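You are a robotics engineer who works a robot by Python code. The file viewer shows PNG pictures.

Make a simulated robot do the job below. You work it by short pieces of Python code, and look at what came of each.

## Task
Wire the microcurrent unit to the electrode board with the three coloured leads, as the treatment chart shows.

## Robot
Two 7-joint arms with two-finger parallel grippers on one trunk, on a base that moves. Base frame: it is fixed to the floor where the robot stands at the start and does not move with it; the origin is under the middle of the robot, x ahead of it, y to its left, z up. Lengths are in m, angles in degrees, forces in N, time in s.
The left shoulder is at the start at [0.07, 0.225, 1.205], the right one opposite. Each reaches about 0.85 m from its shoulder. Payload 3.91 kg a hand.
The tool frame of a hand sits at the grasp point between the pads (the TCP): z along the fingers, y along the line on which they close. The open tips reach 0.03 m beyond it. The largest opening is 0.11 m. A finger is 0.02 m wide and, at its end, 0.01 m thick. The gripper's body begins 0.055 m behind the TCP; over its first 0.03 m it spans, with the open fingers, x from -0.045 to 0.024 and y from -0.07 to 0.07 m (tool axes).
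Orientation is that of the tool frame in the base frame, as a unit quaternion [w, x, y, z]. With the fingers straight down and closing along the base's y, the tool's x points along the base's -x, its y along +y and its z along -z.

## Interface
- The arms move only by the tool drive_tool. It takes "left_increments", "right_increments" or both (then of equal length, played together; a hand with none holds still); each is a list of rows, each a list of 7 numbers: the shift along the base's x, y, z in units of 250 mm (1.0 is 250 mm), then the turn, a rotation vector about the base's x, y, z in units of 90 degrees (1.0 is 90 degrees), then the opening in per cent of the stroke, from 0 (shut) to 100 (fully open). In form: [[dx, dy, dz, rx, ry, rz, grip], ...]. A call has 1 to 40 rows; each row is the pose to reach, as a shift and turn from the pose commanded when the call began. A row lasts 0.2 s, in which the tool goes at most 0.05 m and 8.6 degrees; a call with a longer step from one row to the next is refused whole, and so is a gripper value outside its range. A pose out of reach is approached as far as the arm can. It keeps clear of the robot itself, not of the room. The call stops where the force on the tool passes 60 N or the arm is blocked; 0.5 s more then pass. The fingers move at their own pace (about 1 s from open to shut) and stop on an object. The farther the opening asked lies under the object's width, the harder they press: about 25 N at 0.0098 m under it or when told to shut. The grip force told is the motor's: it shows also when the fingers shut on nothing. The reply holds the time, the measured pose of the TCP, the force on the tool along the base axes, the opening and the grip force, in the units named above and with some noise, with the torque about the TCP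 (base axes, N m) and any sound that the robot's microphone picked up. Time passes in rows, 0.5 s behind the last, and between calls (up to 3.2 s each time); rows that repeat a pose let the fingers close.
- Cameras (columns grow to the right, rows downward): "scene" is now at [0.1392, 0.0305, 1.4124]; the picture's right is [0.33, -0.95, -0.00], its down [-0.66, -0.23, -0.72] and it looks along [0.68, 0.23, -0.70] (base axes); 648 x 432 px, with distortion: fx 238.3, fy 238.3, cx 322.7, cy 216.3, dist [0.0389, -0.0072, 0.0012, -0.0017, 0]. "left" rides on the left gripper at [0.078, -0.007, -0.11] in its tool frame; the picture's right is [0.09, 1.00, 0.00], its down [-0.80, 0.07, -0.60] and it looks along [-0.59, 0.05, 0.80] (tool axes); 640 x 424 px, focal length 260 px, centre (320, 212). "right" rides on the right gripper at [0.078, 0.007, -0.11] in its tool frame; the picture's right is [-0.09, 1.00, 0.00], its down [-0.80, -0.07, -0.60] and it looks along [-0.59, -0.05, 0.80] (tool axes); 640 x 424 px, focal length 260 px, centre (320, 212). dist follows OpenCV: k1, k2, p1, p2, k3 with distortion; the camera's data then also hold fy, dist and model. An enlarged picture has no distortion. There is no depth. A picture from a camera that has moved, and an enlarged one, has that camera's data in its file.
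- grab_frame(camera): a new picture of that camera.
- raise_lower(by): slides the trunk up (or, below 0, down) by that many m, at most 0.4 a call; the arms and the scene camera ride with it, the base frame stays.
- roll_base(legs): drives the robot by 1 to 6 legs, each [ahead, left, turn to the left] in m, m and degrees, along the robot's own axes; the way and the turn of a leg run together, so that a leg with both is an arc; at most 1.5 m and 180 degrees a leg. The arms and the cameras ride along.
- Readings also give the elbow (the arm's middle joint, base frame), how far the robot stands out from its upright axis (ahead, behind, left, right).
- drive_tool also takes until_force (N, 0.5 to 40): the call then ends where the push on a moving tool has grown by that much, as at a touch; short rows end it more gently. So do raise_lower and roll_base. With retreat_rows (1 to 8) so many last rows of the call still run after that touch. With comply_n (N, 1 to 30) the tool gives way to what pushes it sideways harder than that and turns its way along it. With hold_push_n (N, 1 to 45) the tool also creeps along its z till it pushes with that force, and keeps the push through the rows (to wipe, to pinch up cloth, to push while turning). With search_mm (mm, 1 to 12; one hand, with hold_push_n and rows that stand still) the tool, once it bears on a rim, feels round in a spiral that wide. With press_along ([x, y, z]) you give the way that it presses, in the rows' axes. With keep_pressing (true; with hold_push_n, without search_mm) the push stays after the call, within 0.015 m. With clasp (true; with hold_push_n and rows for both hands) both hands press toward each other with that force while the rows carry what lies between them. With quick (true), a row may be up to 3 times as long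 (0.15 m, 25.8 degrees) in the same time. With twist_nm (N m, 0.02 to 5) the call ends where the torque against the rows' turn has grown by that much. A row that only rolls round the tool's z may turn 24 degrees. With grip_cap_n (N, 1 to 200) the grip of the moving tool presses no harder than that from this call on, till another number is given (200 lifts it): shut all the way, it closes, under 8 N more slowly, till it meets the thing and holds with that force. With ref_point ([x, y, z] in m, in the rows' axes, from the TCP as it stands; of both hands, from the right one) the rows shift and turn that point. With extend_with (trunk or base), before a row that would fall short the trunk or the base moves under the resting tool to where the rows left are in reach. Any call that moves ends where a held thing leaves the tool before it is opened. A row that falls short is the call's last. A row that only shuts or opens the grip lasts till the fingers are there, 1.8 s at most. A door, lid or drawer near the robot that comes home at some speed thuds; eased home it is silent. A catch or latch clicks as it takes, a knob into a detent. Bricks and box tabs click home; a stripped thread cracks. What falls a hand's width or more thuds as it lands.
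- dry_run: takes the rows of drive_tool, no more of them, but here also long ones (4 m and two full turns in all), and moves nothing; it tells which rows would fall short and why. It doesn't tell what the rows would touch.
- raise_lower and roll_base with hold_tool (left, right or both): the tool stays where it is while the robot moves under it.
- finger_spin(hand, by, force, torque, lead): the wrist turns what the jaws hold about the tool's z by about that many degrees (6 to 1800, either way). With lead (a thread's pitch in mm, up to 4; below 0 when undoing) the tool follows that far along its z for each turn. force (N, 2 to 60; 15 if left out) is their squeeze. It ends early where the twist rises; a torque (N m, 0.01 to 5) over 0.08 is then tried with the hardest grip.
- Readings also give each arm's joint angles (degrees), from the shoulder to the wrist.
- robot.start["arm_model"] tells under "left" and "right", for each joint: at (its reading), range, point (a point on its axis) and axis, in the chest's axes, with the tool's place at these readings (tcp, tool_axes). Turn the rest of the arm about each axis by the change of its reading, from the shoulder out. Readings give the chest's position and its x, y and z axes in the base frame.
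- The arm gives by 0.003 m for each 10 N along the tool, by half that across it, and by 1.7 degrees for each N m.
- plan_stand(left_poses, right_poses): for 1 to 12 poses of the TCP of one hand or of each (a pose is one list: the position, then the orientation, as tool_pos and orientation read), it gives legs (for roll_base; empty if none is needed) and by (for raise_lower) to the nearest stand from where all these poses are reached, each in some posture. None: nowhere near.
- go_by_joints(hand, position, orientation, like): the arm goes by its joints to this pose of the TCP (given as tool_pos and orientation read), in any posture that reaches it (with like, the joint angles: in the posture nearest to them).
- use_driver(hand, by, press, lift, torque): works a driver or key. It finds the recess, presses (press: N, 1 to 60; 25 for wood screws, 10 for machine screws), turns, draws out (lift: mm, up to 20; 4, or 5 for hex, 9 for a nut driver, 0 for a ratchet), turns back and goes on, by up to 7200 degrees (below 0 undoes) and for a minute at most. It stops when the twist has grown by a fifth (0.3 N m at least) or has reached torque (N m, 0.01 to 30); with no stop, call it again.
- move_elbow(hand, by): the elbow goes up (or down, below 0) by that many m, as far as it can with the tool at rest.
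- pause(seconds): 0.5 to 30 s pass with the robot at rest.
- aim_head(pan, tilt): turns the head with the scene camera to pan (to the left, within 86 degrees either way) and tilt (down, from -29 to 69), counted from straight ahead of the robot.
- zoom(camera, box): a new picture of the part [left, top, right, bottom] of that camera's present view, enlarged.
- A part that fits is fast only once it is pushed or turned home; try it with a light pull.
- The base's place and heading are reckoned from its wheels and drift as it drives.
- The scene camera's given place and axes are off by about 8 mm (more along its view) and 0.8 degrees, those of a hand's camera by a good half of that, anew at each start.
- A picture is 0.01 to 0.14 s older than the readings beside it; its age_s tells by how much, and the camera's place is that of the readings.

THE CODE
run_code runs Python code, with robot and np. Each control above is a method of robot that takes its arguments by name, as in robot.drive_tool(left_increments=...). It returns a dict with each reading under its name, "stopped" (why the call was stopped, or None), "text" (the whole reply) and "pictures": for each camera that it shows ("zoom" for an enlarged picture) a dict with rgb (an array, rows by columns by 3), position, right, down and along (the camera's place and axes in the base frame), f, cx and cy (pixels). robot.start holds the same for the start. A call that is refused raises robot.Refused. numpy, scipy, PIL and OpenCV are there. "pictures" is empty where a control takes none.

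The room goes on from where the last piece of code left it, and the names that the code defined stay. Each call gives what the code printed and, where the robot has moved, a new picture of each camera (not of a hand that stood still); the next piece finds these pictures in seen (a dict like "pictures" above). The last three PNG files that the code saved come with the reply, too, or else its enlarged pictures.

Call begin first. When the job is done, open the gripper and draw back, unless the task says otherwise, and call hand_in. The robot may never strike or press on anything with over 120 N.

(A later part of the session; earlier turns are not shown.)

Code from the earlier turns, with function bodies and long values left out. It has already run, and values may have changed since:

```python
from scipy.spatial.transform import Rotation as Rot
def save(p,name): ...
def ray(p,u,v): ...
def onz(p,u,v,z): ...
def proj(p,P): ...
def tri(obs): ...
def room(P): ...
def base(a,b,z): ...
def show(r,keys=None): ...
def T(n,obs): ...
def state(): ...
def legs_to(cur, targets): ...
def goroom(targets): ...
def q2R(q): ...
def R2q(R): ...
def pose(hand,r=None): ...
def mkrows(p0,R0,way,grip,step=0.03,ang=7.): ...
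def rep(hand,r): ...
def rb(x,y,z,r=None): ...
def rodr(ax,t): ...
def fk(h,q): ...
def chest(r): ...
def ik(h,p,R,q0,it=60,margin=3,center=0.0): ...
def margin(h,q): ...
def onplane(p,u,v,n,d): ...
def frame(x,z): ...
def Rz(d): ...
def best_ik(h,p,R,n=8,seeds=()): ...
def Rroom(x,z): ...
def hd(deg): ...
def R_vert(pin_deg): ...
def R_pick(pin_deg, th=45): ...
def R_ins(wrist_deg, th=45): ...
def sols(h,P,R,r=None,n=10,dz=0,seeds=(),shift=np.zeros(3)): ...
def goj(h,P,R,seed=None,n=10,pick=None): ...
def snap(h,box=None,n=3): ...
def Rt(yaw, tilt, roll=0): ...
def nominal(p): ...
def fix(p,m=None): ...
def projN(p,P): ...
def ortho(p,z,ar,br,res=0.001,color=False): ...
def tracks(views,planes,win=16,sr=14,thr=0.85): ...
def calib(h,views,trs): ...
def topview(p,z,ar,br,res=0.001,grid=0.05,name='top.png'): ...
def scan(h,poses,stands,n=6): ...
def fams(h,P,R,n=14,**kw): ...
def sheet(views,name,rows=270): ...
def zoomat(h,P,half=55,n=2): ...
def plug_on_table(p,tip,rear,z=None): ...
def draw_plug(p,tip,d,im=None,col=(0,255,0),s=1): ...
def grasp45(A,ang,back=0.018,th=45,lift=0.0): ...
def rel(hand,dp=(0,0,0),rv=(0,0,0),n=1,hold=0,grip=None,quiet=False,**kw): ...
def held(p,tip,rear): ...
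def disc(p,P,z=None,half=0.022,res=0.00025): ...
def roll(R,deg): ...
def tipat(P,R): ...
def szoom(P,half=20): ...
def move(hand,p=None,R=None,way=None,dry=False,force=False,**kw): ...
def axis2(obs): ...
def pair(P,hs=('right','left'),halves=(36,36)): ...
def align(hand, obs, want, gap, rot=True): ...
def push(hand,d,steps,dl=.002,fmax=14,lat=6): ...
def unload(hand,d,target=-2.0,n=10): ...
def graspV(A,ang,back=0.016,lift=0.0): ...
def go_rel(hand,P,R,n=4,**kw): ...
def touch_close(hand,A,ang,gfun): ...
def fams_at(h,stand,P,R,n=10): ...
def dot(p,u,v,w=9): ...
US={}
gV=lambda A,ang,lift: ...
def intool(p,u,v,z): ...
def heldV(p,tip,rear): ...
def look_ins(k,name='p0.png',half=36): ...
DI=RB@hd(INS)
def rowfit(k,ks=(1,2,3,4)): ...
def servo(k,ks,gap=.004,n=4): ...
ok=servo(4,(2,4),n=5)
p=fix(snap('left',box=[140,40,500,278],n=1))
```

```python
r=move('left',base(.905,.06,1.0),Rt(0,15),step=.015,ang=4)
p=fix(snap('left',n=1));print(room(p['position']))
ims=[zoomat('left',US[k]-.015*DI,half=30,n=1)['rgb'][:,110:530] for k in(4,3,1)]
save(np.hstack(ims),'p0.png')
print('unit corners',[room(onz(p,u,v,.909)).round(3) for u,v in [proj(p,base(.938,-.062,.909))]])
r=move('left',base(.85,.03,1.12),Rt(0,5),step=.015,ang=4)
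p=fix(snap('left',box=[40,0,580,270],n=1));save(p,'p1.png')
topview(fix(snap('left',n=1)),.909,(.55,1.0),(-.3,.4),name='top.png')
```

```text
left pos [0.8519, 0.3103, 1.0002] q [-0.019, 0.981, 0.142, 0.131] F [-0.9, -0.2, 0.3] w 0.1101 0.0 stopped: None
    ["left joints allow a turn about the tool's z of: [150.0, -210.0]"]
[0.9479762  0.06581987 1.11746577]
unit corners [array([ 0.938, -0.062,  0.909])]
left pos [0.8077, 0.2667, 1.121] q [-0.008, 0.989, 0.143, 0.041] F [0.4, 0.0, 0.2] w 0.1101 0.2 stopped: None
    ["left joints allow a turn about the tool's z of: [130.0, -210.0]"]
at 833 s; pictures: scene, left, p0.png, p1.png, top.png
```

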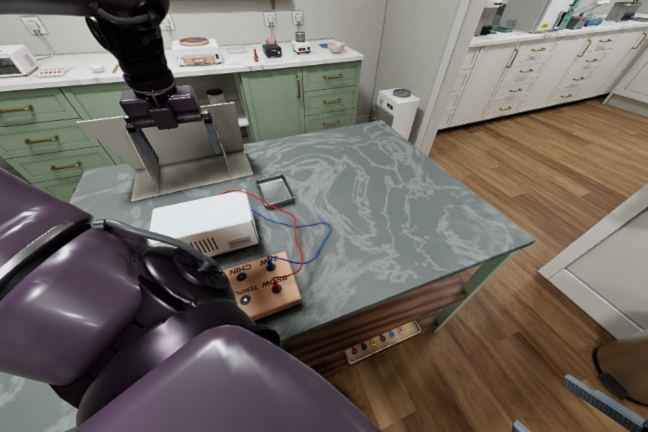

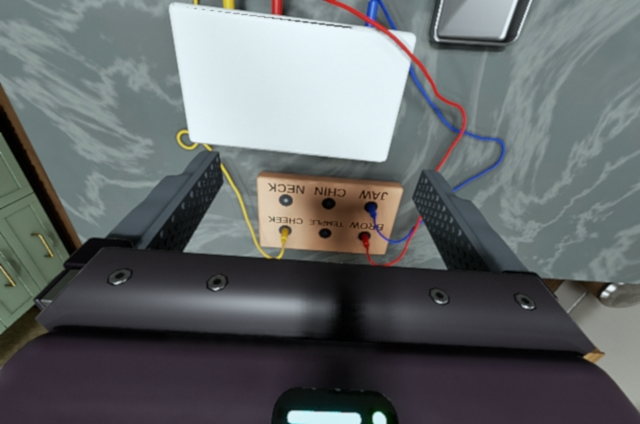

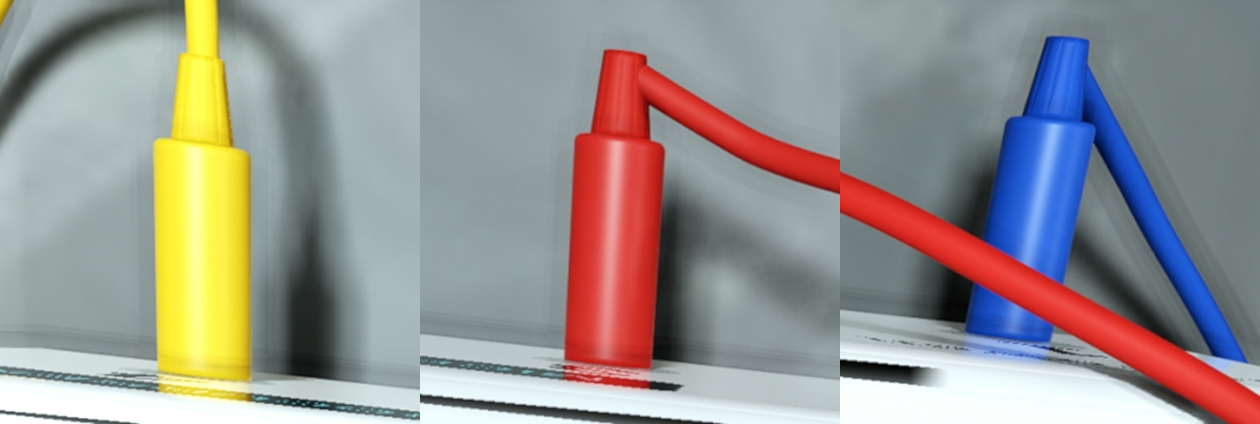

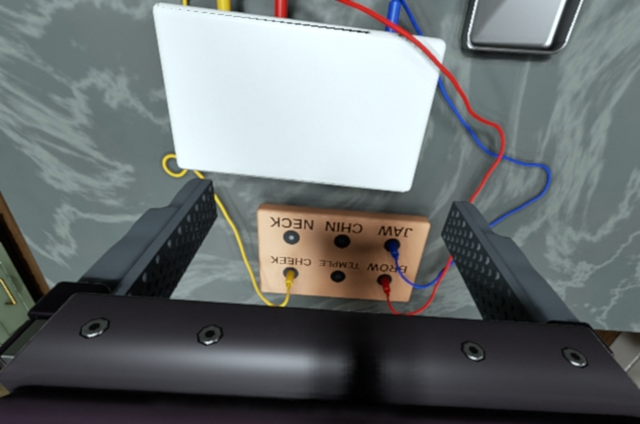

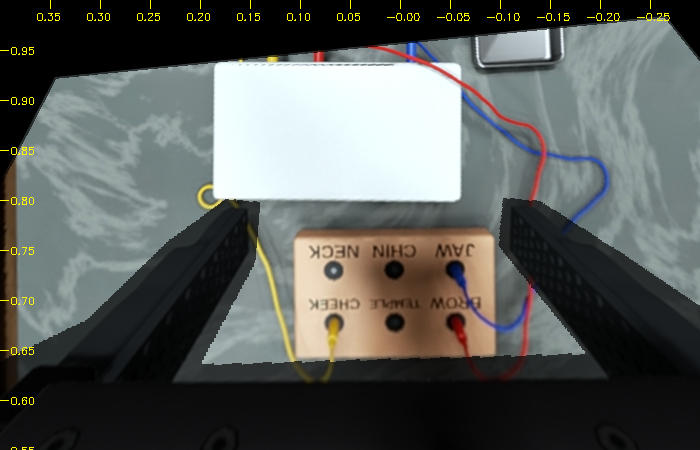

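```python
r=robot.raise_lower(by=0.09)
r=goroom([(0.10,-0.05,-66)])
r=robot.pause(seconds=5);print([l for l in r['text'].split('\n') if 'heard' in l],room(np.array(r['left_tool_pos'])),room(np.array(r['right_tool_pos'])),r['left_grip_width'],r['right_grip_width'])
p=zoomat('right',base(.65,0,.86),half=45,n=1);save(p,'p0.png')
r=move('right',pose('right')[0],Rot.from_rotvec(-np.radians(12)*pose('right')[1].apply([0,-1,0]))*pose('right')[1],ang=4)
p=zoomat('right',base(.65,0,.86),half=50,n=1);save(p,'p1.png')
```

```text
[[-0.008 -0.12   0.   ]]
stopped None room [ 0.1   -0.044  0.   ] -66.3
[] [ 0.73756356 -0.01240828  1.2099    ] [ 0.1216656  -0.44118061  1.0409    ] 0.1101 0.1096
right pos [0.24, -0.3917, 1.0409] q [-0.118, 0.782, 0.156, 0.591] F [0.4, 0.0, 0.6] w 0.1096 0.1 stopped: None
    ["right joints allow a turn about the tool's z of: [290.0, -40.0]"]
at 848 s; pictures: scene, right, left, p0.png, p1.png
```

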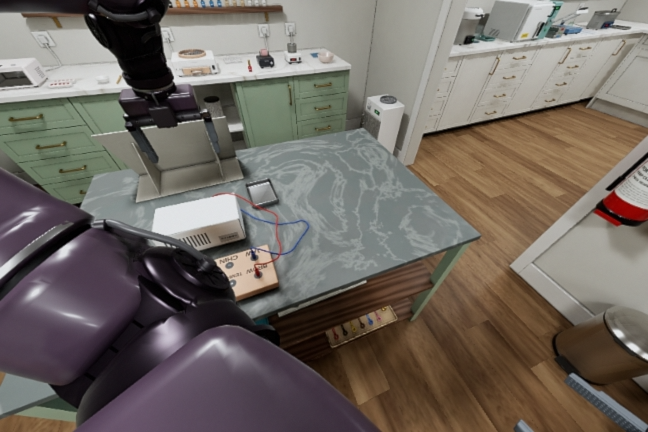

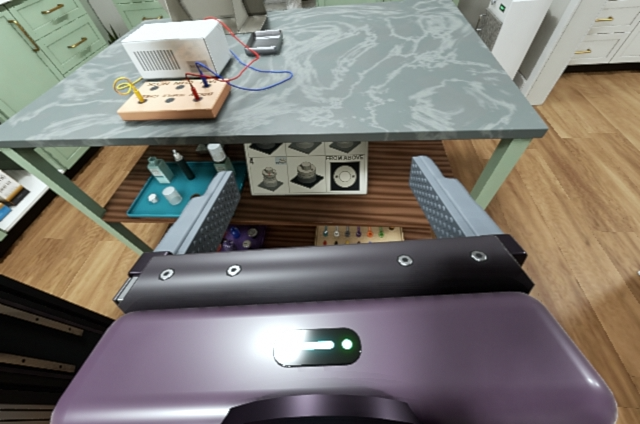

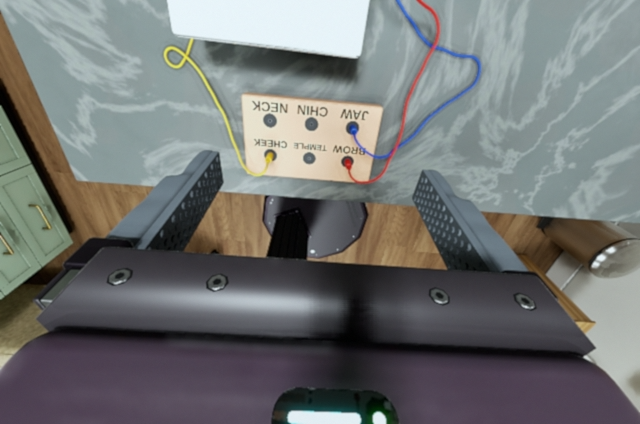

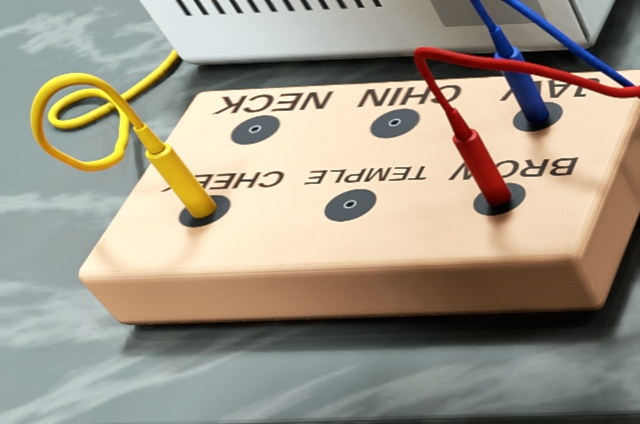

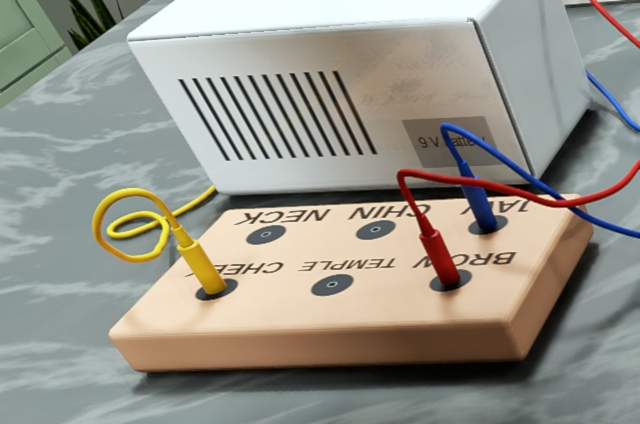

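Request:
hand_in()

```text
Handed in.
```

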